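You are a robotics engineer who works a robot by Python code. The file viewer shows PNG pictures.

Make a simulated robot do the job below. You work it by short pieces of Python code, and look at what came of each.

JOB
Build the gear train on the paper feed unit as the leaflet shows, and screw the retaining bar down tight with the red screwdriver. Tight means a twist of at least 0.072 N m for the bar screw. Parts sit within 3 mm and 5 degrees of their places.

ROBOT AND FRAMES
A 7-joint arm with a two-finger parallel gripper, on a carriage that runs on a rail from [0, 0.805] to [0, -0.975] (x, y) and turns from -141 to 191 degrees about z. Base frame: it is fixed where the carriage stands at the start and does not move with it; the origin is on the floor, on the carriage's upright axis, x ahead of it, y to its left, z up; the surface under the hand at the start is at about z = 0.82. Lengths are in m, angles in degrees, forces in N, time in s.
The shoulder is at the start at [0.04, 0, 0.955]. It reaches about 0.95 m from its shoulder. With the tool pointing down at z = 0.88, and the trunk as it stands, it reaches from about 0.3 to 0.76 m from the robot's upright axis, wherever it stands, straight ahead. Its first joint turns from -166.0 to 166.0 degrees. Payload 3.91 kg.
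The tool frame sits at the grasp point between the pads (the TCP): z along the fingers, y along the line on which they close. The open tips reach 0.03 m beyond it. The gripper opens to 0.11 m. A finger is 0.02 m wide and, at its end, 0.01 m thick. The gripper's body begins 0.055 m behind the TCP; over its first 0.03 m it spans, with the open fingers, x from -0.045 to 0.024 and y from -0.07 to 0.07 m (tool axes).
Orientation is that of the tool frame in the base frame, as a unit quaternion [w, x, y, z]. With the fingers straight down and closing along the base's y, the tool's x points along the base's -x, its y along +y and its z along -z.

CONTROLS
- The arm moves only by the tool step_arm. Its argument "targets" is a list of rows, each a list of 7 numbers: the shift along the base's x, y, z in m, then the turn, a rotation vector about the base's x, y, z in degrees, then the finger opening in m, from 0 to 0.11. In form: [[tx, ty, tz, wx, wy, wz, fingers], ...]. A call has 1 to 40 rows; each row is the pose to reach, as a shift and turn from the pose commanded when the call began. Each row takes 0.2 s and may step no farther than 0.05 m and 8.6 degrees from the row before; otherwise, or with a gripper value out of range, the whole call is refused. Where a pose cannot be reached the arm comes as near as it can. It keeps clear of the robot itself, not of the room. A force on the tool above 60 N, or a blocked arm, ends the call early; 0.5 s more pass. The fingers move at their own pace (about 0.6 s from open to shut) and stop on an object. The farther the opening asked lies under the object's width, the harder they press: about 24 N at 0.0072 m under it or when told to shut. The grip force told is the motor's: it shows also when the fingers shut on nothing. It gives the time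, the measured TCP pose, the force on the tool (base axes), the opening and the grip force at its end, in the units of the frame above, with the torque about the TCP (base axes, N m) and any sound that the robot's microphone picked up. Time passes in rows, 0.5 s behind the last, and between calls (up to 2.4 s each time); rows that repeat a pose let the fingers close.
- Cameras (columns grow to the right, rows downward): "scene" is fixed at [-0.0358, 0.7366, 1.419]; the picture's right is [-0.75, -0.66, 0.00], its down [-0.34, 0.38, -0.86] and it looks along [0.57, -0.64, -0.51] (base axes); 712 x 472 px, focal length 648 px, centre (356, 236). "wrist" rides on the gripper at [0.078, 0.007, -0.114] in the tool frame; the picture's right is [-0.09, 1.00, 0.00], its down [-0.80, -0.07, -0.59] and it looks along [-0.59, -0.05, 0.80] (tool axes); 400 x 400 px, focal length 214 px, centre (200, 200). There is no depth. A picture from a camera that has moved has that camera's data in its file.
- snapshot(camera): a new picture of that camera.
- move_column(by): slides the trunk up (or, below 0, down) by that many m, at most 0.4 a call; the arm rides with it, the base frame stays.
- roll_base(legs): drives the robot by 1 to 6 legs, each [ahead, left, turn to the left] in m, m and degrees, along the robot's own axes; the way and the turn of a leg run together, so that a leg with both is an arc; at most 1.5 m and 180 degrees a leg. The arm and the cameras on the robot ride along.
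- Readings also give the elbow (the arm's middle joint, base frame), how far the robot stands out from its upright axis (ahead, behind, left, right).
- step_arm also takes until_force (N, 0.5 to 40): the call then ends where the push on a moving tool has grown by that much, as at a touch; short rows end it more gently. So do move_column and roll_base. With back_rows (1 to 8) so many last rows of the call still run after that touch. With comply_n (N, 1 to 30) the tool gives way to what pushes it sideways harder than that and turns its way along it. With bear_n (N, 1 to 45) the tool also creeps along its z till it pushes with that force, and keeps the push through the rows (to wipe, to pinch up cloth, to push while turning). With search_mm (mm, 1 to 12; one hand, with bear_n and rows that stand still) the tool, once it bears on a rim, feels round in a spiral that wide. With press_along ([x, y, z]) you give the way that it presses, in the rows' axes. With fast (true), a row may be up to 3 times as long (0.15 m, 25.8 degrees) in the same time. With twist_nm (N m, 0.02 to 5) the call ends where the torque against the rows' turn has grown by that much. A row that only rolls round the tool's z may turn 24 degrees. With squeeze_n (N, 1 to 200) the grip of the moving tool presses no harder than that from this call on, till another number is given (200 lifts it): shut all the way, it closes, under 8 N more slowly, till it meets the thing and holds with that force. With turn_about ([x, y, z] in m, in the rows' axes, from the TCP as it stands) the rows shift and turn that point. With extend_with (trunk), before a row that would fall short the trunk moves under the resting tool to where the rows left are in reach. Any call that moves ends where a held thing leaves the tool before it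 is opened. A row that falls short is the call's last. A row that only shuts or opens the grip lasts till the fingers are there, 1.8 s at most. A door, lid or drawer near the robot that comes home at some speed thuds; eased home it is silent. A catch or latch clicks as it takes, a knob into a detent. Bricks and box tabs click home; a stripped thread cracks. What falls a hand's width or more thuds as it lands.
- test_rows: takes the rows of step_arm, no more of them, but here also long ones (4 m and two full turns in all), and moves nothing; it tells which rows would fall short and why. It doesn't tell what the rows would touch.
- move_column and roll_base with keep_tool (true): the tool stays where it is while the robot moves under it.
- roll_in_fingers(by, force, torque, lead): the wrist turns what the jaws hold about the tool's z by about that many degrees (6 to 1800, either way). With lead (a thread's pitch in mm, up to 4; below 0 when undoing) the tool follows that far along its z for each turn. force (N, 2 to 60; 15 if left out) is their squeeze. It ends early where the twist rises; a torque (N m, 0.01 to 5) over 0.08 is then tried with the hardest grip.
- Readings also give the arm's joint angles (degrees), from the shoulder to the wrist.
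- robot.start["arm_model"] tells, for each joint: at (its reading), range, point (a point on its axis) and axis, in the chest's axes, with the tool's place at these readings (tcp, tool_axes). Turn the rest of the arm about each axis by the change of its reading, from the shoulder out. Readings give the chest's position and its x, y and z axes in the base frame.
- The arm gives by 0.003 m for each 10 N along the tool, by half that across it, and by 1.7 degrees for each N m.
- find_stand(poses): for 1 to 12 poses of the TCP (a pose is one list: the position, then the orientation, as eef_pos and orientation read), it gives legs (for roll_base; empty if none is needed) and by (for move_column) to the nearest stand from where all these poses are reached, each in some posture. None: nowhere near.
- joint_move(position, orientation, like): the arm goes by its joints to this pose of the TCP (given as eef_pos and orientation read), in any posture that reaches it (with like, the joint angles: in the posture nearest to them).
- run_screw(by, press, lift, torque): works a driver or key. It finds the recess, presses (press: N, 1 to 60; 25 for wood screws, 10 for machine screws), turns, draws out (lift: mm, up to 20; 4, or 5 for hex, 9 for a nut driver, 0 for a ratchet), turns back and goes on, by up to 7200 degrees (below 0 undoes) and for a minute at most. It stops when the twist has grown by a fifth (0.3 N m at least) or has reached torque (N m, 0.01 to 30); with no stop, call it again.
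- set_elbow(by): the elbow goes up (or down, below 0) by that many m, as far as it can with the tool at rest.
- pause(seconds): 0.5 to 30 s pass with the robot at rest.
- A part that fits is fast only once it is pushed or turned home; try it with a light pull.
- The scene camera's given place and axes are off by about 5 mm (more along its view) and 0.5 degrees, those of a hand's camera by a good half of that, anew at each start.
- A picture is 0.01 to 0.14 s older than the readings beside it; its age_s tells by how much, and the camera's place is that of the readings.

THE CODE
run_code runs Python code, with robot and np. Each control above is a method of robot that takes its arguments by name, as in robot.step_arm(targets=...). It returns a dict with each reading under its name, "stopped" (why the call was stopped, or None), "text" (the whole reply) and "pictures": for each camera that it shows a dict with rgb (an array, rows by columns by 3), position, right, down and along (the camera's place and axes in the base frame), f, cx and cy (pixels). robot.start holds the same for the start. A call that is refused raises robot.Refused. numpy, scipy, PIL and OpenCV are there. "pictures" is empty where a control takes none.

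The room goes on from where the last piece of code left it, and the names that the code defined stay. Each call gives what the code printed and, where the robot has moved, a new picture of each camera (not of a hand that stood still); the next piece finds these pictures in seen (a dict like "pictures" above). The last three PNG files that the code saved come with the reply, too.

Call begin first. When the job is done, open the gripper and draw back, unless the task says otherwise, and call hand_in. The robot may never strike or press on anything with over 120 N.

Request:
begin()

```text
The code runs in /workdir/runs/start0.
time: 0.0
eef_pos: [0.4523, -0.1962, 1.11]
orientation: [0.0, 0.0, 1.0, 0.001]
force: [-0.9, -0.2, -0.2]
wrist_torque: [-0.01, -0.02, 0.0]
width: 0.1099
grip_force: 0.1
joint angles: [25.5, 8.5, 0.0, 89.2, 0.0, 82.3, -25.5]
elbow: [0.1241, -0.0401, 1.324]
trunk travel left (down, up): [-0.4, 0.19]
robot x, y, heading: [-0.0033, -0.0001, 0.2]
stands out: [0.503, 0.209, 1.015, 1.185]
chest position: [0.0003, 0.0003, 0.955]
chest axes: [[1.0, 0.0, 0.0], [0.0, 1.0, 0.0], [0.0, 0.0, 1.0]]
at 0 s; pictures: scene, wrist
```

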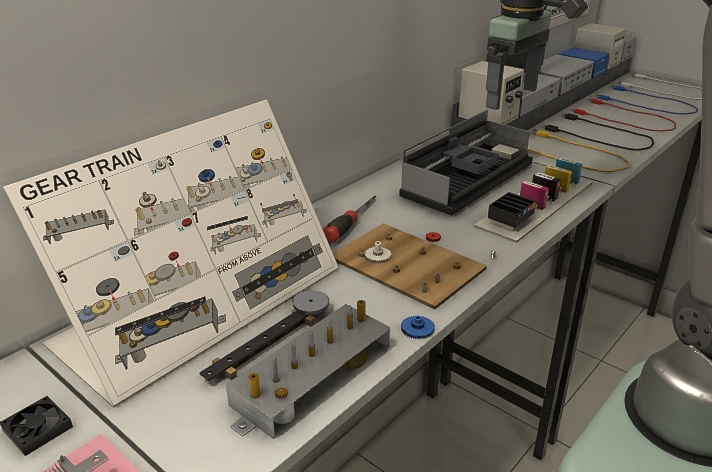

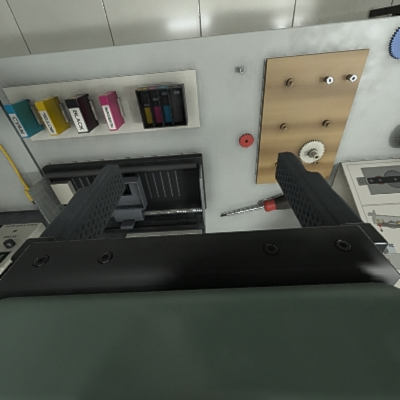

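```python
from PIL import Image
import cv2, json
print({k:(v if k!='pictures' else None) for k,v in robot.start.items()})
for c,p in robot.start['pictures'].items():
    print(c,{k:v for k,v in p.items() if k!='rgb'})
im=robot.start['pictures']['scene']['rgb']
def crop(im,x0,y0,x1,y1,s,name):
    a=im[y0:y1,x0:x1]
    a=cv2.resize(a,None,fx=s,fy=s,interpolation=cv2.INTER_CUBIC)
    Image.fromarray(a).save(name)
crop(im,0,90,350,410,4,'a.png')
crop(im,190,190,520,450,4,'b.png')
```

```text
{'stopped': None, 'text': 'time: 0.0\neef_pos: [0.4523, -0.1962, 1.11]\norientation: [0.0, 0.0, 1.0, 0.001]\nforce: [-0.9, -0.2, -0.2]\nwrist_torque: [-0.01, -0.02, 0.0]\nwidth: 0.1099\ngrip_force: 0.1\njoint angles: [25.5, 8.5, 0.0, 89.2, 0.0, 82.3, -25.5]\nelbow: [0.1241, -0.0401, 1.324]\ntrunk travel left (down, up): [-0.4, 0.19]\nrobot x, y, heading: [-0.0033, -0.0001, 0.2]\nstands out: [0.503, 0.209, 1.015, 1.185]\nchest position: [0.0003, 0.0003, 0.955]\nchest axes: [[1.0, 0.0, 0.0], [0.0, 1.0, 0.0], [0.0, 0.0, 1.0]]', 'time': 0.0, 'eef_pos': [0.4523, -0.1962, 1.11], 'orientation': [0.0, 0.0, 1.0, 0.001], 'force': [-0.9, -0.2, -0.2], 'wrist_torque': [-0.01, -0.02, 0.0], 'width': 0.1099, 'grip_force': 0.1, 'joint angles': [25.5, 8.5, 0.0, 89.2, 0.0, 82.3, -25.5], 'elbow': [0.1241, -0.0401, 1.324], 'trunk travel left (down, up)': [-0.4, 0.19], 'robot x, y, heading': [-0.0033, -0.0001, 0.2], 'stands out': [0.503, 0.209, 1.015, 1.185], 'chest position': [0.0003, 0.0003, 0.955], 'chest axes': [[1.0, 0.0, 0.0], [0.0, 1.0, 0.0], [0.0, 0.0, 1.0]], 'pictures': None, 'arm_model': {'at': [25.47, 8.5, -0.02, 89.18, 0.0, 82.32, -25.49], 'range': [[-164.0, 164.0], [-84.0, 118.0], [-147.0, 147.0], [2.0, 147.0], [-164.0, 164.0], [-115.0, 115.0], [-172.0, 172.0]], 'point': [[0.04, 0.0, -0.16], [0.04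, 0.0, 0.0], [0.0552, -0.0072, 0.1127], [0.1245, -0.0402, 0.3702], [0.2321, -0.0915, 0.3923], [0.4511, -0.1959, 0.3596], [0.4511, -0.1959, 0.2896]], 'axis': [[0.0, 0.0, -1.0], [0.43, 0.9028, 0.0], [0.1335, -0.0636, 0.989], [0.4303, 0.9027, 0.0], [0.8946, -0.4264, -0.1337], [0.4303, 0.9027, 0.0], [0.0, 0.0, -1.0]], 'slides': [False, False, False, False, False, False, False], 'tcp': [0.4511, -0.1959, 0.1546], 'tool_axes': [[-1.0, 0.0, 0.0], [0.0, 1.0, 0.0], [0.0, 0.0, -1.0]]}}
scene {'position': array([-0.0358,  0.7366,  1.419 ]), 'right': array([-0.7487, -0.6629,  0.    ]), 'down': array([-0.3379,  0.3816, -0.8603]), 'along': array([ 0.5703, -0.6442, -0.5097]), 'f': 648.4, 'cx': 356.0, 'cy': 236.0, 'age_s': 0.028}
wrist {'position': array([ 0.373 , -0.1876,  1.2232]), 'right': array([8.810e-02, 9.961e-01, 4.000e-04]), 'down': array([ 0.8009, -0.0711,  0.5946]), 'along': array([ 0.5923, -0.0521, -0.804 ]), 'f': 214.3, 'cx': 200.0, 'cy': 200.0, 'age_s': 0.031}
at 0 s; pictures: a.png, b.png
```

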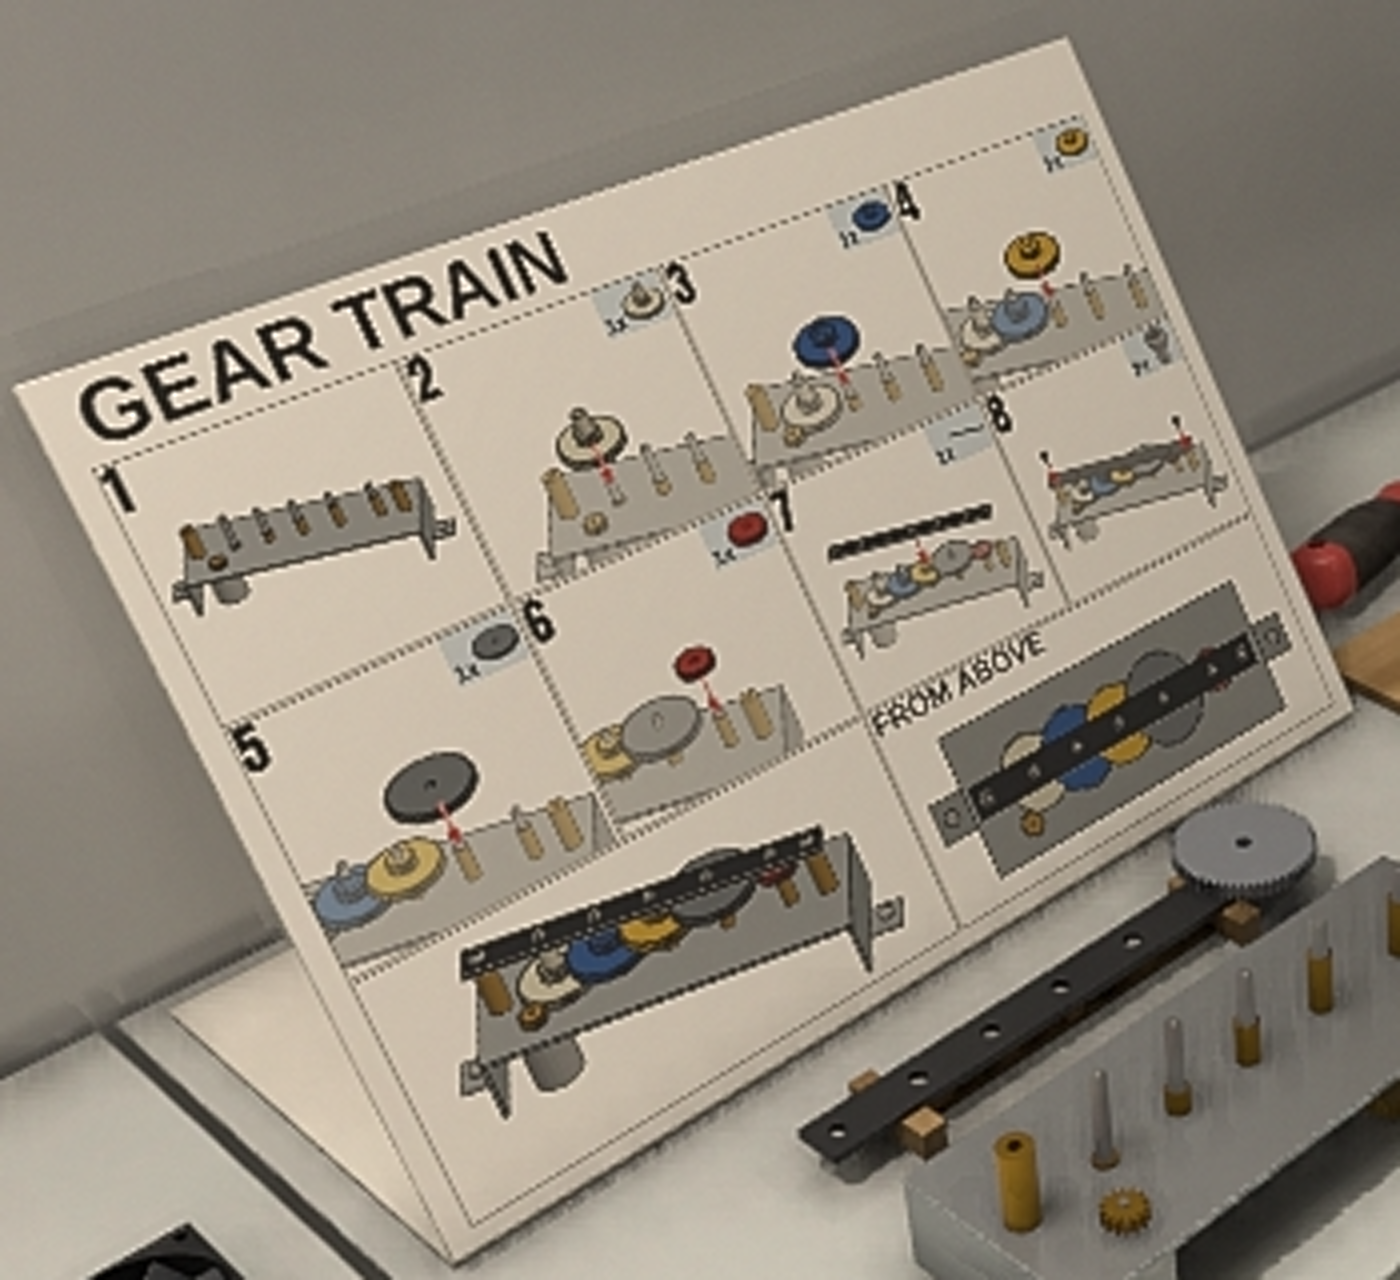

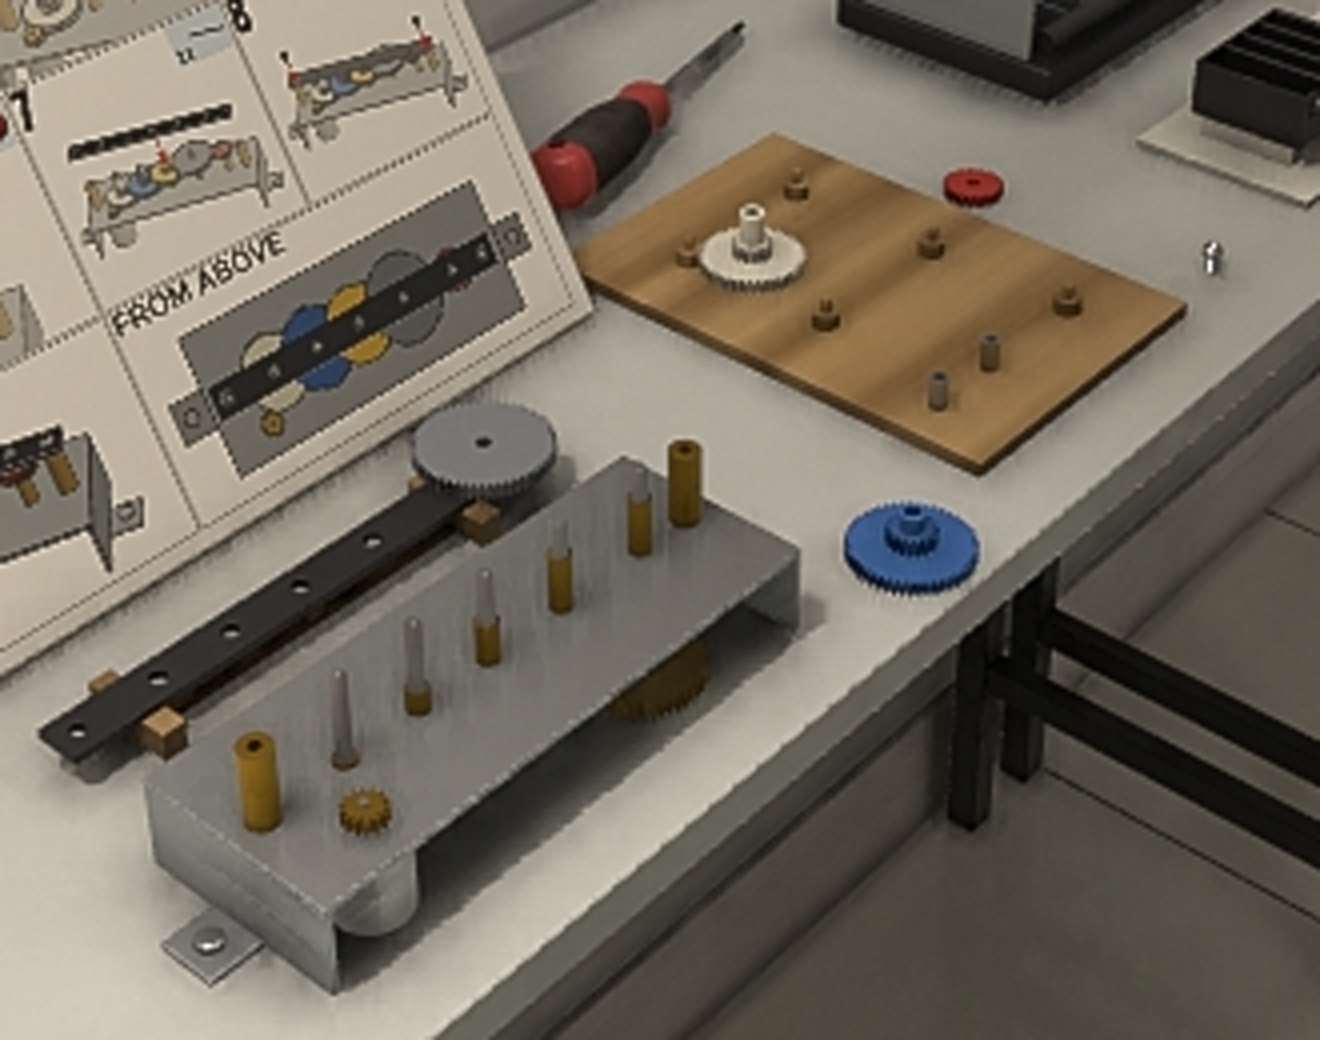

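```python
from scipy.spatial.transform import Rotation as Rot
np.set_printoptions(precision=4,suppress=True,linewidth=150)
def ray(p,u,v):
    d=p['along']+p['right']*(u-p['cx'])/p['f']+p['down']*(v-p['cy'])/p['f']
    return d/np.linalg.norm(d)
def onz(p,u,v,z):
    d=ray(p,u,v); return p['position']+d*(z-p['position'][2])/d[2]
def proj(p,X):
    d=np.array(X)-p['position']; w=d@p['along']
    return np.array([p['cx']+p['f']*(d@p['right'])/w,p['cy']+p['f']*(d@p['down'])/w])
def tri(obs):
    A=np.zeros((3,3));b=np.zeros(3)
    for p,u,v in obs:
        d=ray(p,u,v);M=np.eye(3)-np.outer(d,d);A+=M;b+=M@p['position']
    X=np.linalg.solve(A,b)
    return X,[proj(p,X)-np.array([u,v]) for p,u,v in obs]
S0=robot.start['pictures']['scene'];W0=robot.start['pictures']['wrist']
def b2(u,v): return (190+u/4-0.375,190+v/4-0.375)
for n,(u,v),z in [('red',(972,183),0.826),('white',(752,255),0.835),('blue',(911,545),0.826),('screw',(1212,272),0.82),('grey',(484,442),0.85),('yellow',(655,675),0.826),('post1',(260,820),0.86),('post2',(685,520),0.86),('tab',(208,945),0.822),('bar_end',(77,733),0.84),('handle',(560,175),0.835),('tip',(742,25),0.83),('corner',(335,992),0.82),('corner2',(798,630),0.82),('leaf_r',(592,318),0.82)]:
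    print(n,onz(S0,*b2(u,v),z))
print(tri([(S0,*b2(972,183)),(W0,246,141)]))
print(tri([(S0,*b2(752,210)),(W0,317,154)]))
print(tri([(S0,*b2(1212,250)),(W0,240,69)]))
print(tri([(S0,*b2(742,25)),(W0,221,215)]))
print(tri([(S0,*b2(1185,305)),(W0,266,58)]))
print(onz(S0,113,406,0.82), onz(S0,43,344,0.82))
crop(W0['rgb'],200,20,400,240,5,'a.png')
```

```text
red [ 0.5261 -0.1058  0.826 ]
white [0.5521 0.0174 0.835 ]
blue [0.3909 0.1199 0.826 ]
screw [ 0.4106 -0.1214  0.82  ]
grey [0.5279 0.2008 0.85  ]
yellow [0.4138 0.2341 0.826 ]
post1 [0.4336 0.3895 0.86  ]
post2 [0.4335 0.1962 0.86  ]
tab [0.4372 0.4109 0.822 ]
bar_end [0.5244 0.3905 0.84  ]
handle [0.6588 0.0227 0.835 ]
tip [ 0.6986 -0.1504  0.83  ]
corner [0.3963 0.3967 0.82  ]
corner2 [0.3964 0.1781 0.82  ]
leaf_r [0.5855 0.081  0.82  ]
(array([ 0.5331, -0.1131,  0.8213]), [array([-0.9536, -0.6324]), array([-0.3636, -1.0455])])
(array([0.5575, 0.0128, 0.8539]), [array([-0.5016, -0.4756]), array([-0.1883, -0.6173])])
(array([ 0.4141, -0.1271,  0.8267]), [array([0.4412, 0.1043]), array([0.1702, 0.4635])])
(array([ 0.7154, -0.1669,  0.8208]), [array([-1.1026, -1.2643]), array([-0.3657, -1.3506])])
(array([ 0.4028, -0.0868,  0.8234]), [array([0.1599, 0.0177]), array([0.0462, 0.1372])])
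[0.5852 0.4957 0.82  ] [0.7672 0.4975 0.82  ]
at 0 s; pictures: a.png
```

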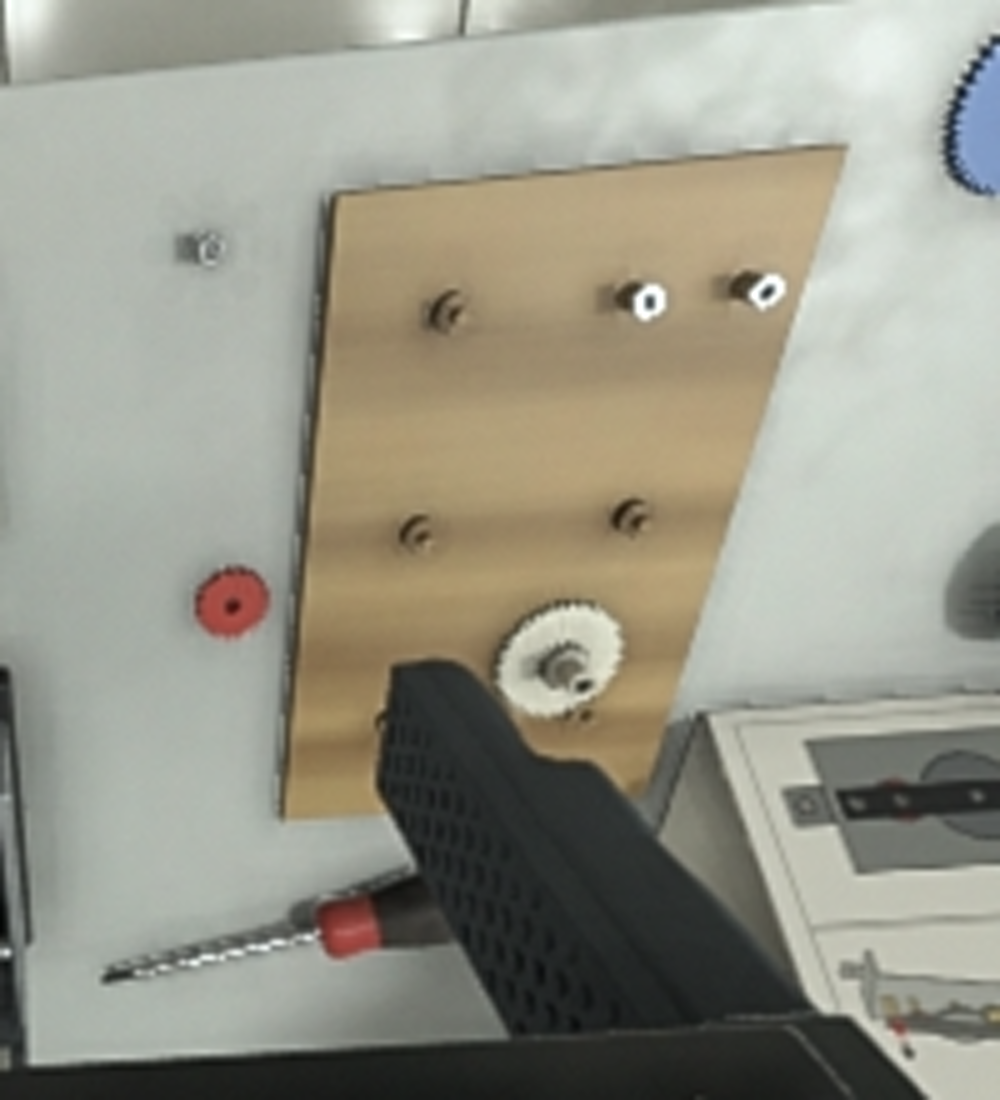

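```python
last=dict(robot.start)
LOG=[]
def Rq(q): return Rot.from_quat([q[1],q[2],q[3],q[0]])
def qR(R):
    q=R.as_quat(); return [q[3],q[0],q[1],q[2]]
R0=Rq([0,0,1,0])
def Rz(a): return Rot.from_euler('z',a,degrees=True)
def Ry(a): return Rot.from_euler('y',a,degrees=True)
def Rx(a): return Rot.from_euler('x',a,degrees=True)
W=[0.11]
def upd(r,show=True):
    global last
    last=r
    if show: 
        print('t',r['time'],'pos',r['eef_pos'],'rot',(Rq(r['orientation'])*R0.inv()).as_rotvec(degrees=True).round(1),'F',r['force'],'T',r['wrist_torque'],'w',r['width'],'g',r['grip_force'],'stop',r['stopped'])
        ex=[l for l in r['text'].split('\n') if l.split(':')[0] not in ('time','eef_pos','orientation','force','wrist_torque','width','grip_force','joint angles','elbow','trunk travel left (down, up)','robot x, y, heading','stands out','chest position','chest axes')]
        if ex: print('   ',ex)
    return r
def P(): return np.array(last['eef_pos'])
def Q(): return Rq(last['orientation'])
def mkrows(d,rv,w,step=0.03,astep=6,hold=0):
    n=int(max(1,np.ceil(np.linalg.norm(d)/step),np.ceil(np.linalg.norm(rv)/astep)))
    rows=[[*(np.array(d)*i/n),*(np.array(rv)*i/n),w] for i in range(1,n+1)]
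    rows+= [rows[-1]]*hold
    return [[float(x) for x in r] for r in rows]
def rel(d=(0,0,0),rv=(0,0,0),w=None,step=0.03,astep=6,hold=0,show=True,**kw):
    if w is not None: W[0]=w
    rows=mkrows(np.array(d,float),np.array(rv,float),W[0],step,astep,hold)
    assert len(rows)<=40,len(rows)
    return upd(robot.step_arm(targets=rows,**kw),show)
def go(pos=None,R=None,w=None,**kw):
    d=np.zeros(3) if pos is None else np.array(pos)-P()
    rv=np.zeros(3) if R is None else (R*Q().inv()).as_rotvec(degrees=True)
    return rel(d,rv,w,**kw)
def snap(c='wrist'):
    r=robot.snapshot(camera=c); return r['pictures'][c]
def big(p,name,s=3,box=None):
    im=p['rgb']
    if box is None: box=(0,0,im.shape[1],im.shape[0])
    crop(im,*box,s,name)
print(tri([(S0,268,100),(S0,268,100.01)]) if 0 else '')
for u,v in [(268,100),(4,186)]:
    d=ray(S0,u,v); 
    for y in (0.081,0.4957):
        print(S0['position']+d*(y-S0['position'][1])/d[1])
go([0.42,0.05,1.11],R0)
go([0.42,0.28,1.08],R0)
V={}
V['a']=snap();big(V['a'],'a.png')
```

```text
[0.732  0.081  1.0787]
[0.2463 0.4957 1.2939]
[2.0596 0.081  0.4926]
[0.7342 0.4957 1.0786]
t 2.3 pos [0.4219, 0.0503, 1.1098] rot [0. 0. 0.] F [0.2, -0.4, 0.3] T [0.05, 0.0, 0.0] w 0.1099 g 0.0 stop None
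    ["joints allow a turn about the tool's z of: [160.0, -180.0]"]
t 4.4 pos [0.4148, 0.2795, 1.0762] rot [ 0.   0.1 -0.1] F [0.9, -0.7, 0.6] T [0.03, 0.0, 0.01] w 0.1099 g 0.0 stop None
    ["joints allow a turn about the tool's z of: [130.0, -260.0]"]
at 4 s; pictures: scene, wrist, a.png
```

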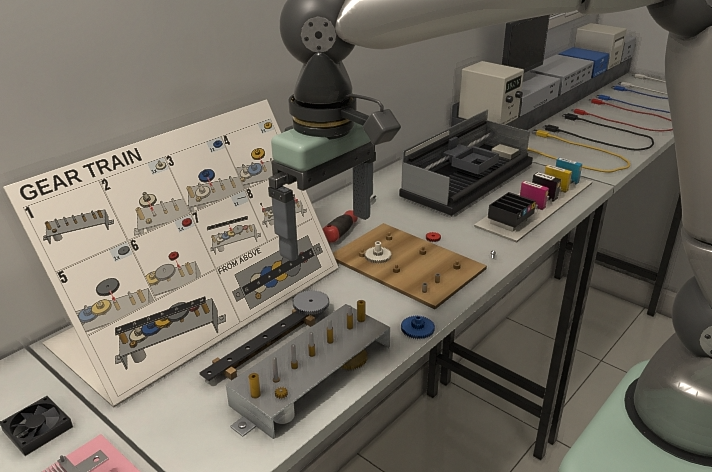

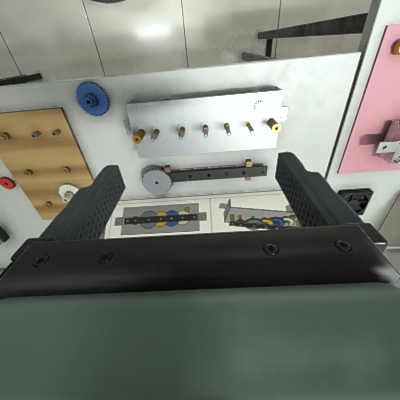

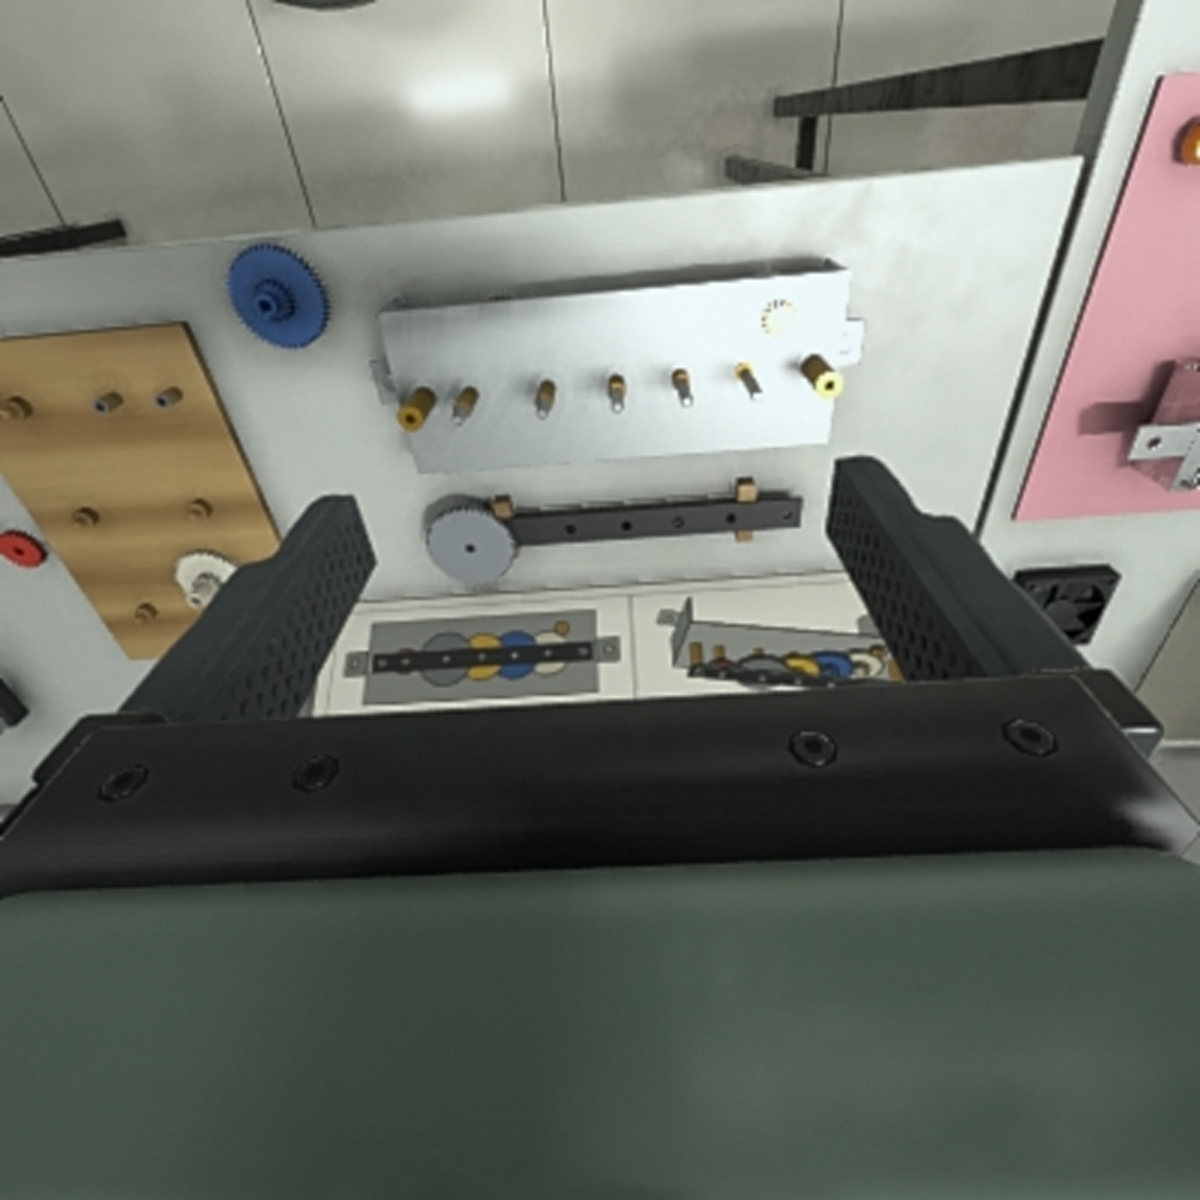

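```python
upd(robot.pause(seconds=0.5))
go([0.50,0.20,1.10],Ry(-42)*R0)
go([0.565,0.19,1.06],Ry(-42)*R0)
V['l1']=snap();big(V['l1'],'a.png',4,(40,0,360,250))
go([0.565,0.36,1.06],Ry(-42)*R0)
V['l2']=snap();big(V['l2'],'b.png',4,(40,0,360,250))
```

```text
t 4.9 pos [0.4147, 0.2795, 1.0763] rot [0.1 0.  0. ] F [-0.8, -0.8, -0.3] T [-0.05, -0.01, -0.01] w 0.1099 g 0.0 stop None
    ['mean force: [-0.11, -0.16, -0.22]']
t 6.8 pos [0.5029, 0.2032, 1.1031] rot [  0.1 -41.7   0. ] F [0.6, 0.6, 0.2] T [0.0, -0.02, 0.01] w 0.1099 g 0.0 stop None
    ["joints allow a turn about the tool's z of: [120.0, -220.0]"]
t 7.9 pos [0.5641, 0.1846, 1.0612] rot [ -0.4 -42.1   0. ] F [0.3, -0.1, 0.3] T [0.01, -0.02, 0.0] w 0.1099 g 0.0 stop None
    ["joints allow a turn about the tool's z of: [120.0, -240.0]"]
t 9.5 pos [0.5656, 0.3612, 1.0599] rot [  0.1 -42.1  -0.4] F [-1.5, 0.9, -0.5] T [0.0, 0.02, -0.02] w 0.1099 g 0.1 stop None
    ["joints allow a turn about the tool's z of: [110.0, -250.0]"]
at 9 s; pictures: scene, wrist, a.png, b.png
```

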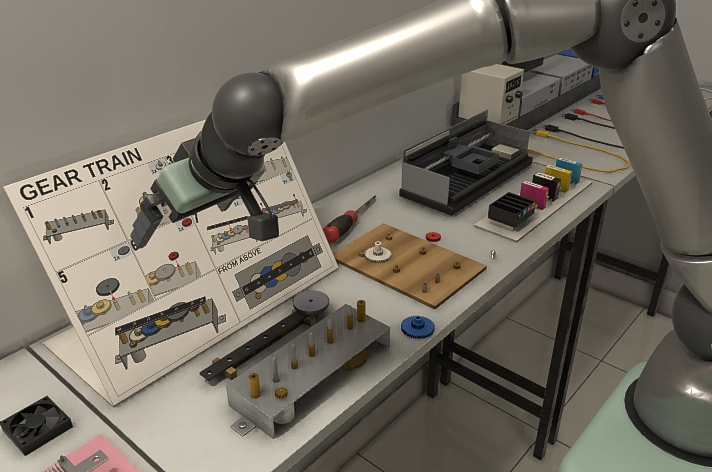

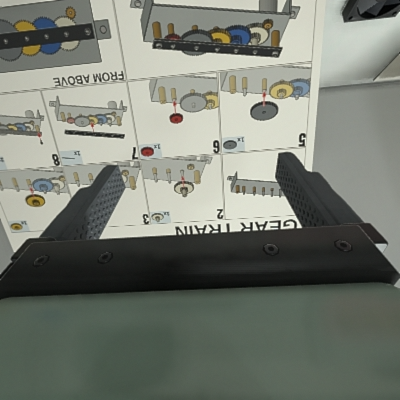

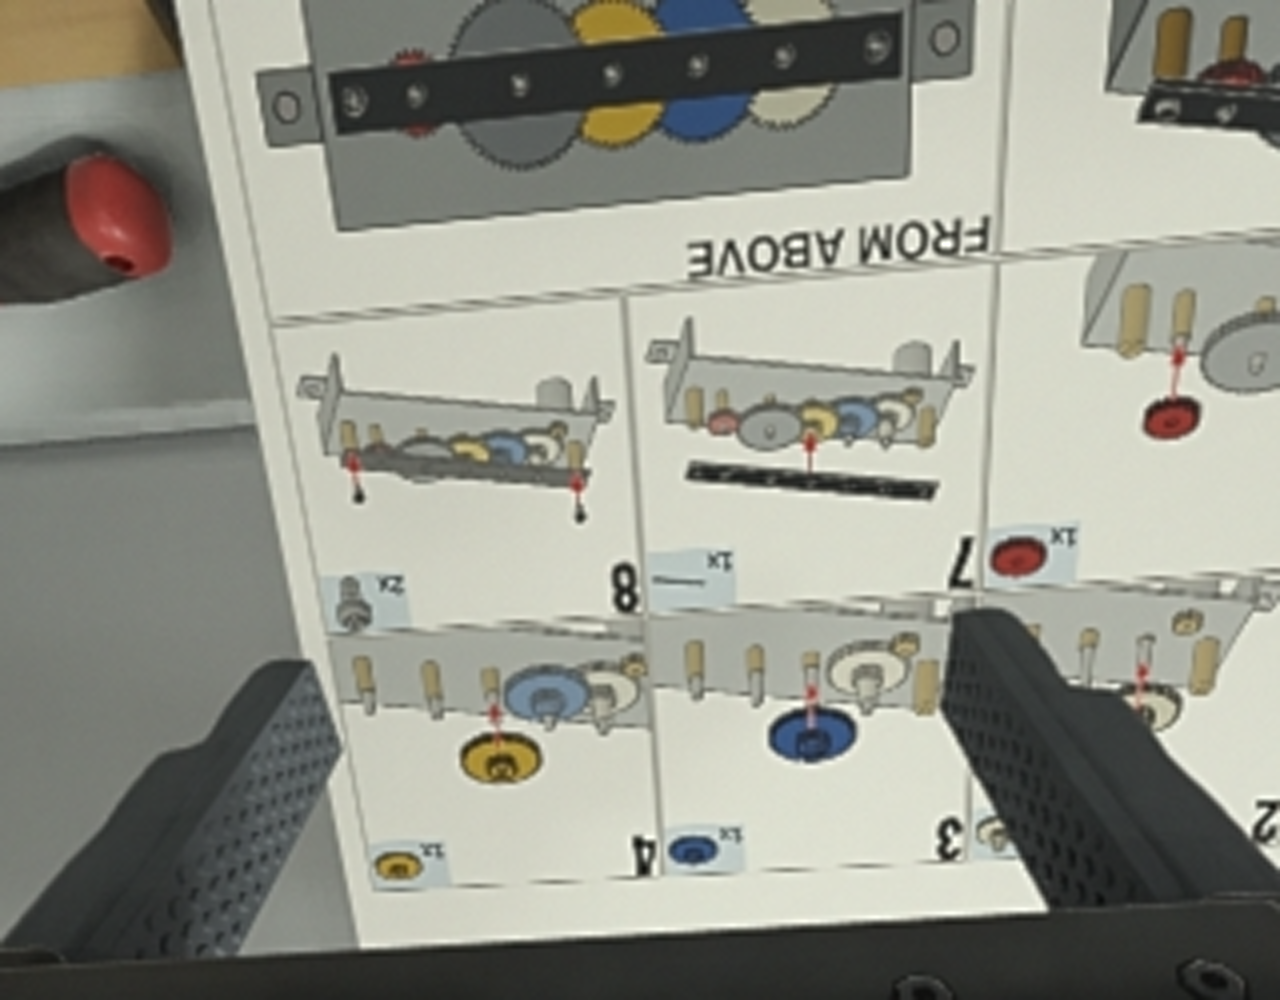

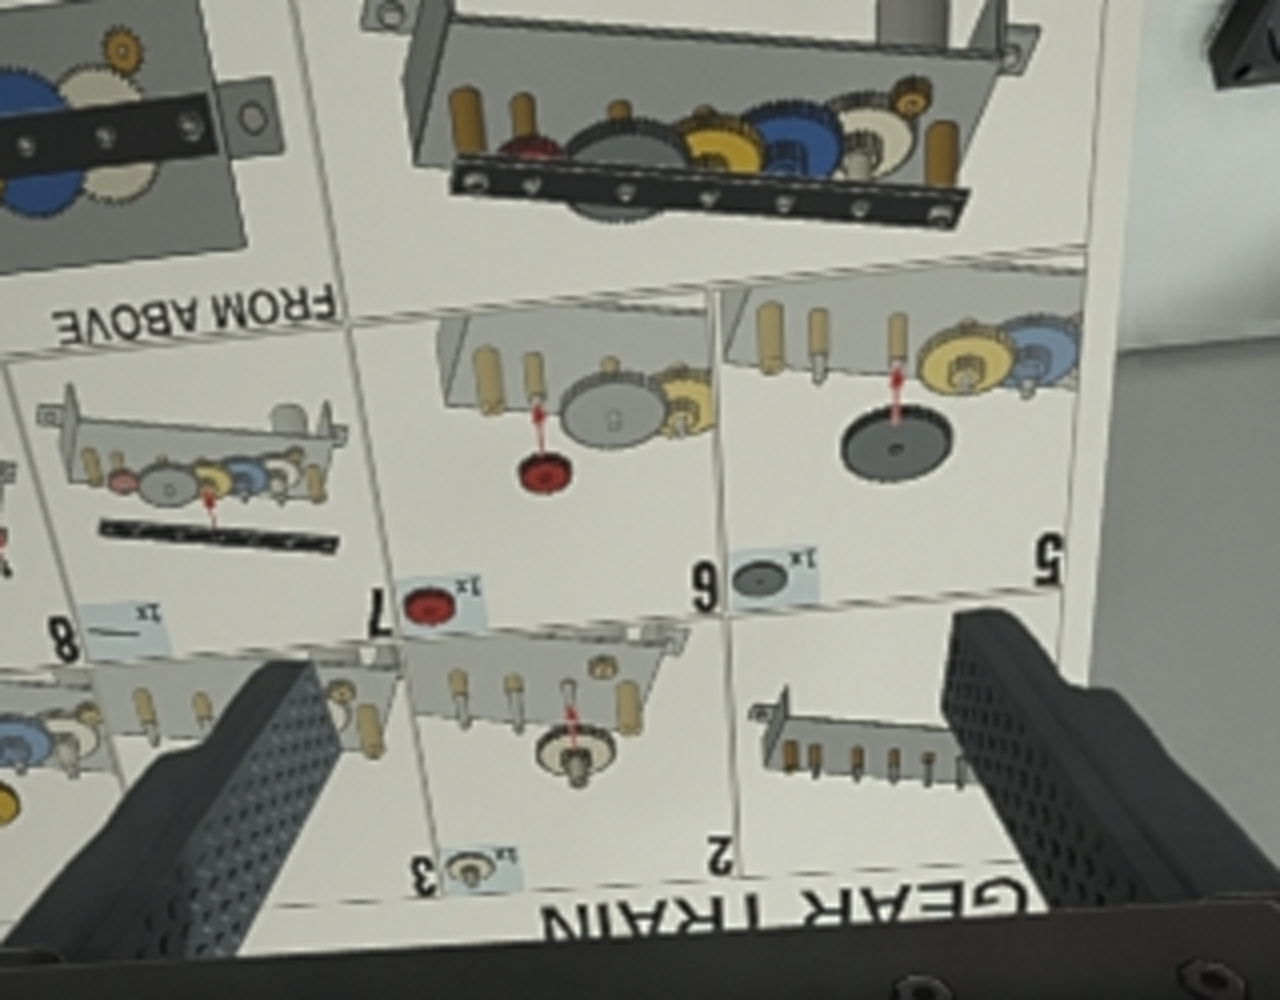

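```python
go([0.46,0.30,1.06],R0)
go([0.47,0.30,0.96],R0)
V['b']=snap();big(V['b'],'a.png',4,(30,0,370,250))
go([0.47,0.16,0.96],R0)
V['c']=snap();big(V['c'],'b.png',4,(30,0,370,250))
go([0.50,-0.03,0.96],R0)
V['d']=snap();big(V['d'],'c.png',4,(30,0,370,250))
```

```text
t 11.5 pos [0.4605, 0.3028, 1.0602] rot [ 0.  -0.3  0.1] F [0.2, -0.4, 0.0] T [-0.03, 0.01, 0.02] w 0.1099 g 0.0 stop None
    ["joints allow a turn about the tool's z of: [130.0, -250.0]"]
t 12.7 pos [0.4662, 0.2988, 0.9591] rot [0.2 0.  0.2] F [-0.2, 0.6, -0.4] T [-0.02, -0.04, 0.02] w 0.1099 g 0.0 stop None
    ["joints allow a turn about the tool's z of: [140.0, -250.0]"]
t 14.2 pos [0.4713, 0.1601, 0.9584] rot [0.  0.5 0.2] F [0.2, 0.2, 0.5] T [0.0, 0.01, 0.0] w 0.1099 g 0.1 stop None
    ["joints allow a turn about the tool's z of: [150.0, -250.0]"]
t 16.2 pos [0.5024, -0.0326, 0.9628] rot [ 0.  -0.1 -0.1] F [-0.2, -0.3, 0.4] T [0.03, -0.01, -0.01] w 0.1099 g 0.0 stop None
    ["joints allow a turn about the tool's z of: [180.0, -220.0]"]
at 16 s; pictures: scene, wrist, a.png, b.png, c.png
```

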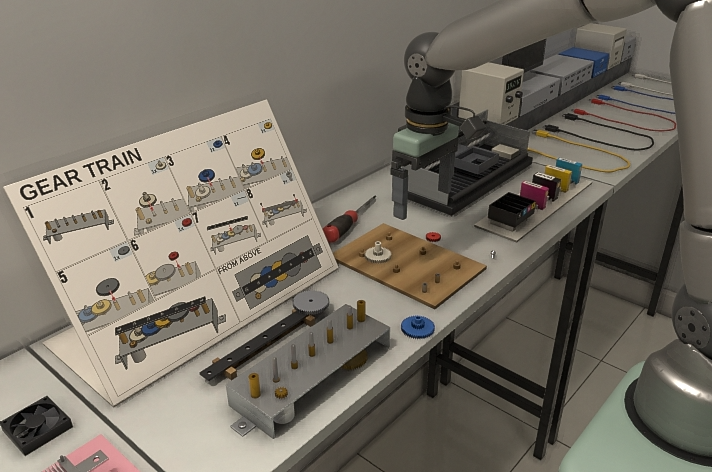

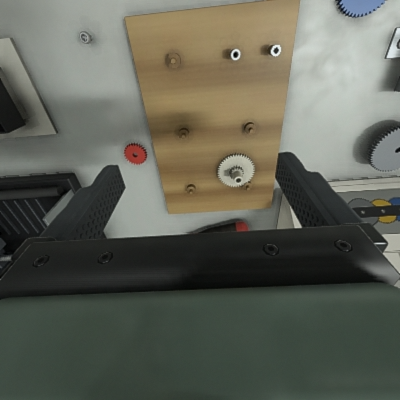

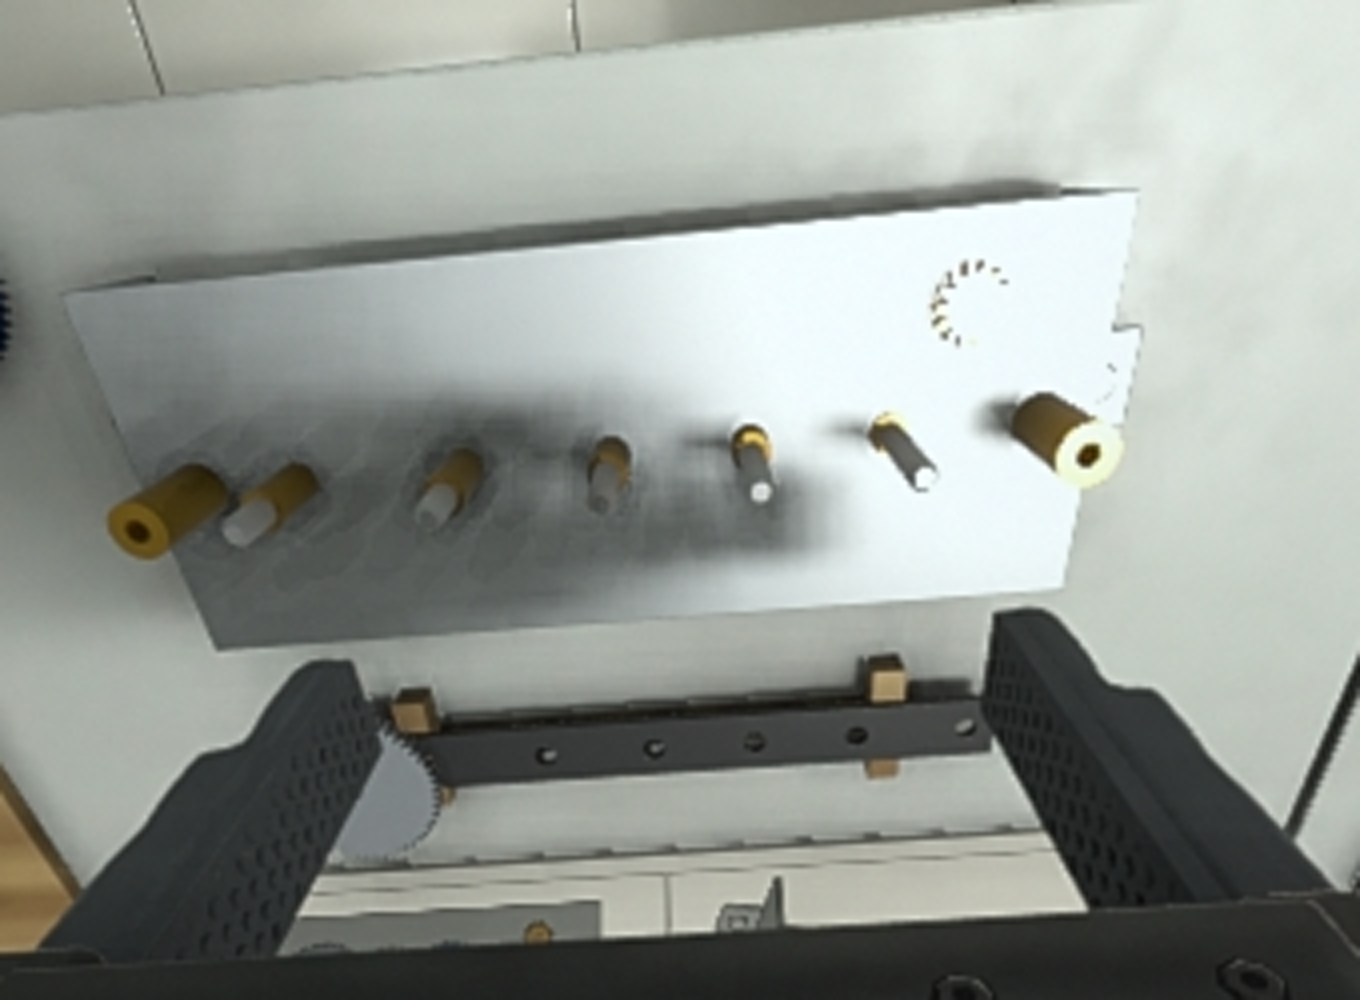

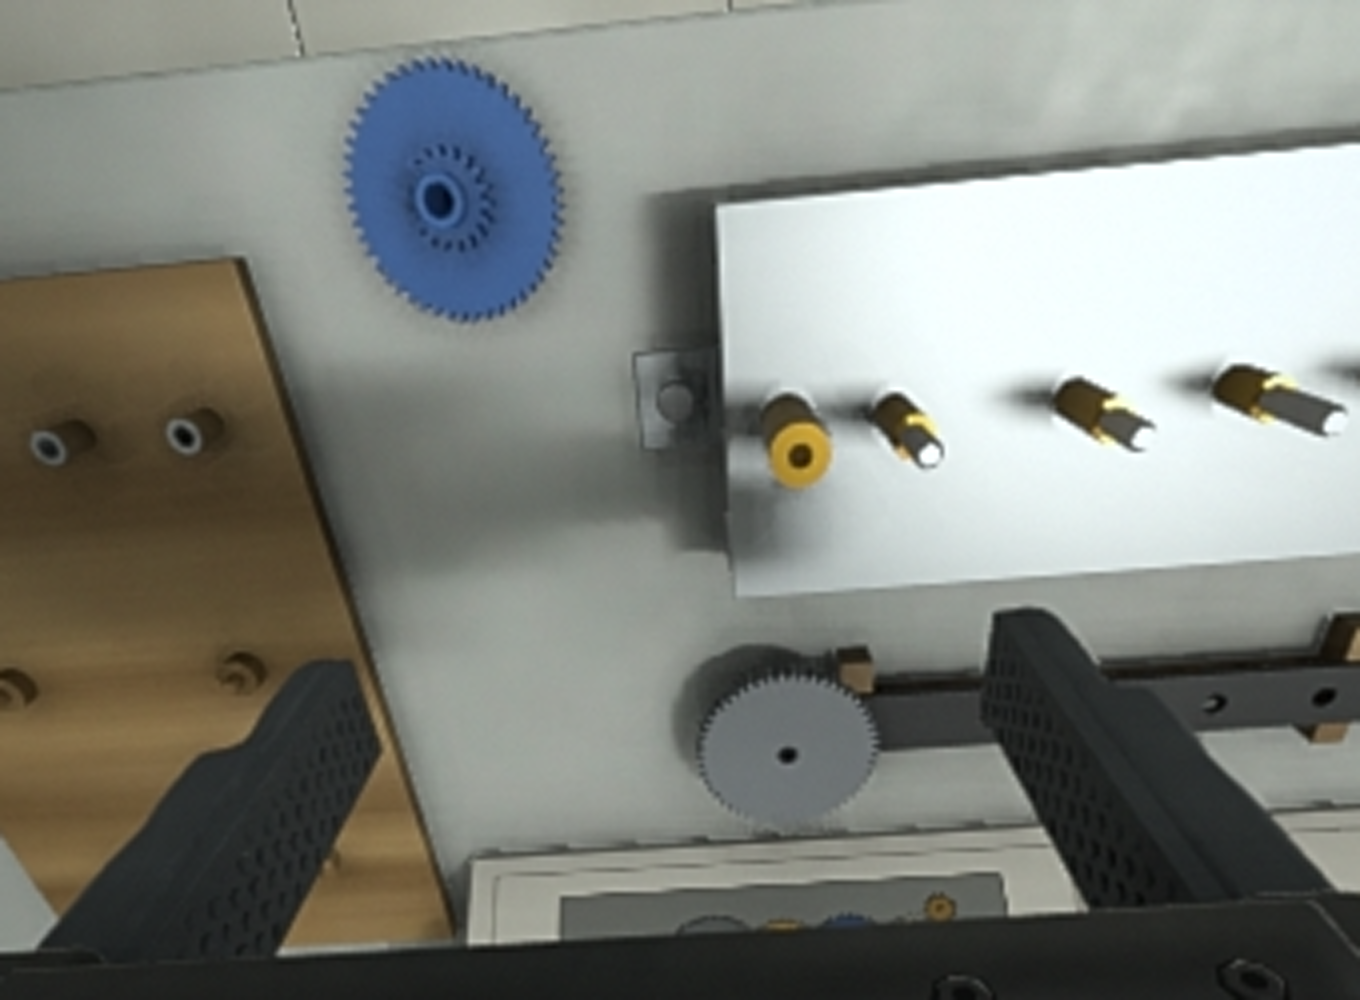

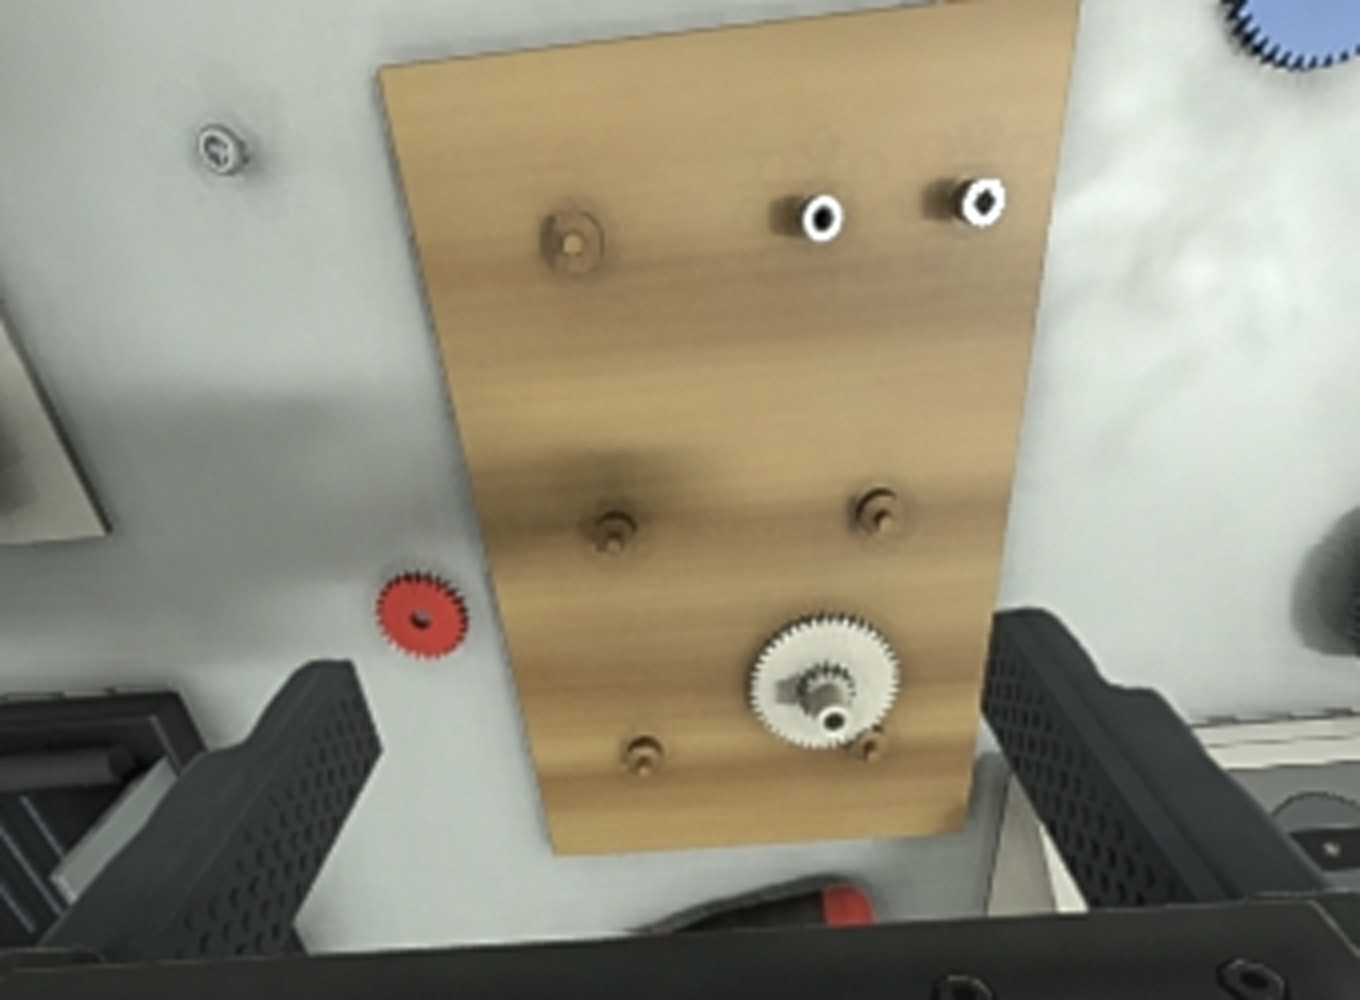

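```python
def test(pos,R):
    d=np.array(pos)-P(); rv=(R*Q().inv()).as_rotvec(degrees=True)
    r=robot.test_rows(targets=mkrows(d,rv,W[0],0.045,8)); print(r['text'])
go([0.46,0.05,1.0],R0)
go([0.40,0.28,1.0],R0)
test([0.35,0.28,0.95],Ry(-55)*R0)
test([0.34,0.28,0.88],Ry(-55)*R0)
def c4(u,v): return (30+u/4-0.375,v/4-0.375)
for n,obs in dict(
 post2=[(V['b'],*c4(137,530)),(V['c'],*c4(800,456))],
 s5=[(V['b'],*c4(238,530)),(V['c'],*c4(929,454))],
 s4=[(V['b'],*c4(430,516)),(V['c'],*c4(1141,436))],
 s3=[(V['b'],*c4(603,502)),(V['c'],*c4(1333,422))],
 cornerA=[(V['b'],*c4(64,295)),(V['c'],*c4(717,205))],
 cornerB=[(V['b'],*c4(217,650)),(V['c'],*c4(737,597))],
 barh=[(V['b'],*c4(546,754)),(V['c'],*c4(1212,703))],
 barh2=[(V['b'],*c4(654,748)),(V['c'],*c4(1323,696))],
 sl1=[(V['c'],*c4(48,448)),(V['d'],*c4(822,218))],
 sl2=[(V['c'],*c4(184,437)),(V['d'],*c4(984,201))],
 ).items():
    print(n,tri(obs))
```

```text
t 17.5 pos [0.4586, 0.0505, 0.9952] rot [ 0.  -0.2 -0.1] F [0.2, 1.0, -0.5] T [0.0, 0.01, 0.01] w 0.1099 g 0.1 stop None
    ["joints allow a turn about the tool's z of: [160.0, -240.0]"]
t 19.6 pos [0.4007, 0.2792, 1.0015] rot [-0.6  0.2 -0.1] F [-0.4, -0.2, 0.5] T [0.01, 0.0, 0.0] w 0.1099 g 0.0 stop None
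    ["joints allow a turn about the tool's z of: [130.0, -270.0]"]
every row is in reach
every row is in reach
post2 (array([0.4407, 0.1863, 0.8933]), [array([0.3778, 1.1464]), array([-0.063 , -1.2055])])
s5 (array([0.4408, 0.2105, 0.8991]), [array([0.3381, 1.2171]), array([-0.0077, -1.2926])])
s4 (array([0.441 , 0.2502, 0.8997]), [array([0.1782, 0.9182]), array([ 0.0622, -0.9829])])
s3 (array([0.4412, 0.2852, 0.9003]), [array([0.1307, 1.0845]), array([ 0.1518, -1.1769])])
cornerA (array([0.3994, 0.1732, 0.8616]), [array([0.2702, 0.5792]), array([-0.0351, -0.5883])])
cornerB (array([0.4818, 0.1732, 0.8639]), [array([0.1918, 0.8389]), array([-0.0759, -0.8529])])
barh (array([0.489 , 0.2674, 0.918 ]), [array([0.1785, 2.0393]), array([-0.1003, -2.1548])])
barh2 (array([0.4903, 0.2906, 0.9165]), [array([0.1448, 1.8655]), array([-0.087 , -1.9769])])
sl1 (array([0.4362, 0.0043, 0.8482]), [array([0.3105, 0.5258]), array([-0.0611, -0.618 ])])
sl2 (array([0.4364, 0.0394, 0.8485]), [array([0.2115, 0.4227]), array([-0.0068, -0.4938])])
at 20 s; pictures: scene, wrist
```

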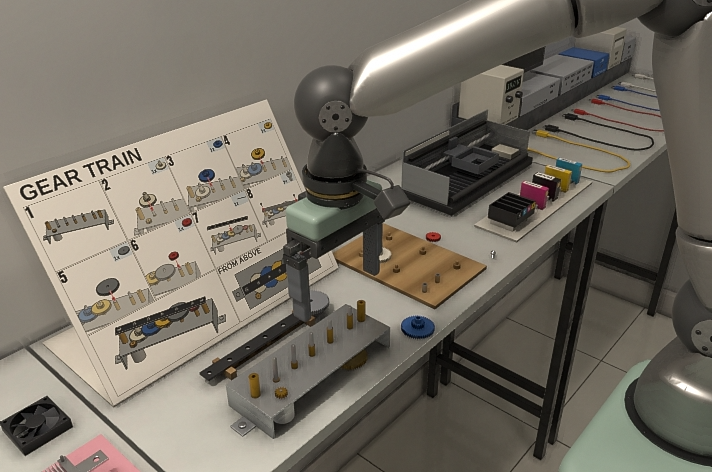

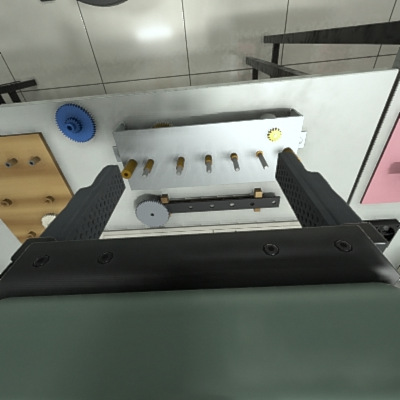

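```python
V['e']=seen['wrist']
go([0.35,0.28,0.97],Ry(-55)*R0)
go([0.345,0.28,0.885],Ry(-55)*R0)
V['u1']=snap();big(V['u1'],'a.png',4,(30,0,370,250))
go([0.345,0.22,0.885],Ry(-55)*R0)
V['u2']=snap();big(V['u2'],'b.png',4,(30,0,370,250))
print(last['text'])
```

```text
t 22.0 pos [0.351, 0.2827, 0.9727] rot [  0.2 -55.    0. ] F [-0.3, 0.1, -0.7] T [-0.03, 0.0, 0.0] w 0.1099 g 0.1 stop None
    ["joints allow a turn about the tool's z of: [40.0, -300.0]"]
t 23.0 pos [0.3434, 0.2799, 0.8817] rot [  0.2 -55.1   0. ] F [0.0, 0.1, 0.4] T [-0.04, 0.02, 0.0] w 0.1099 g 0.0 stop None
    ["joints allow a turn about the tool's z of: [20.0, -320.0]"]
t 23.8 pos [0.3444, 0.2453, 0.885] rot [  0.  -54.8   0.2] F [0.0, -0.7, -1.6] T [0.03, -0.01, 0.01] w 0.1099 g 0.0 stop None
    ['out of reach, approached as far as the arm can: row 2 (row 2: joint 4 at its end (1 is at the shoulder); short by 0.006 m and 0.0 degrees)', "joints allow a turn about the tool's z of: [20.0, -320.0]"]
time: 23.8
eef_pos: [0.3444, 0.2453, 0.885]
orientation: [0.46, -0.002, 0.888, 0.0]
force: [0.0, -0.7, -1.6]
wrist_torque: [0.03, -0.01, 0.01]
width: 0.1099
grip_force: 0.0
joint angles: [-18.3, 15.0, 45.1, 146.8, -102.7, 56.8, 150.0]
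elbow: [0.1486, 0.067, 1.3129]
out of reach, approached as far as the arm can: row 2 (row 2: joint 4 at its end (1 is at the shoulder); short by 0.006 m and 0.0 degrees)
joints allow a turn about the tool's z of: [20.0, -320.0]
trunk travel left (down, up): [-0.4, 0.19]
robot x, y, heading: [-0.0033, -0.0001, 0.2]
stands out: [0.375, 0.209, 1.015, 1.185]
chest position: [0.0003, 0.0003, 0.9552]
chest axes: [[1.0, 0.0, 0.0], [0.0, 1.0, 0.0], [0.0, 0.0, 1.0]]
at 24 s; pictures: scene, wrist, a.png, b.png
```

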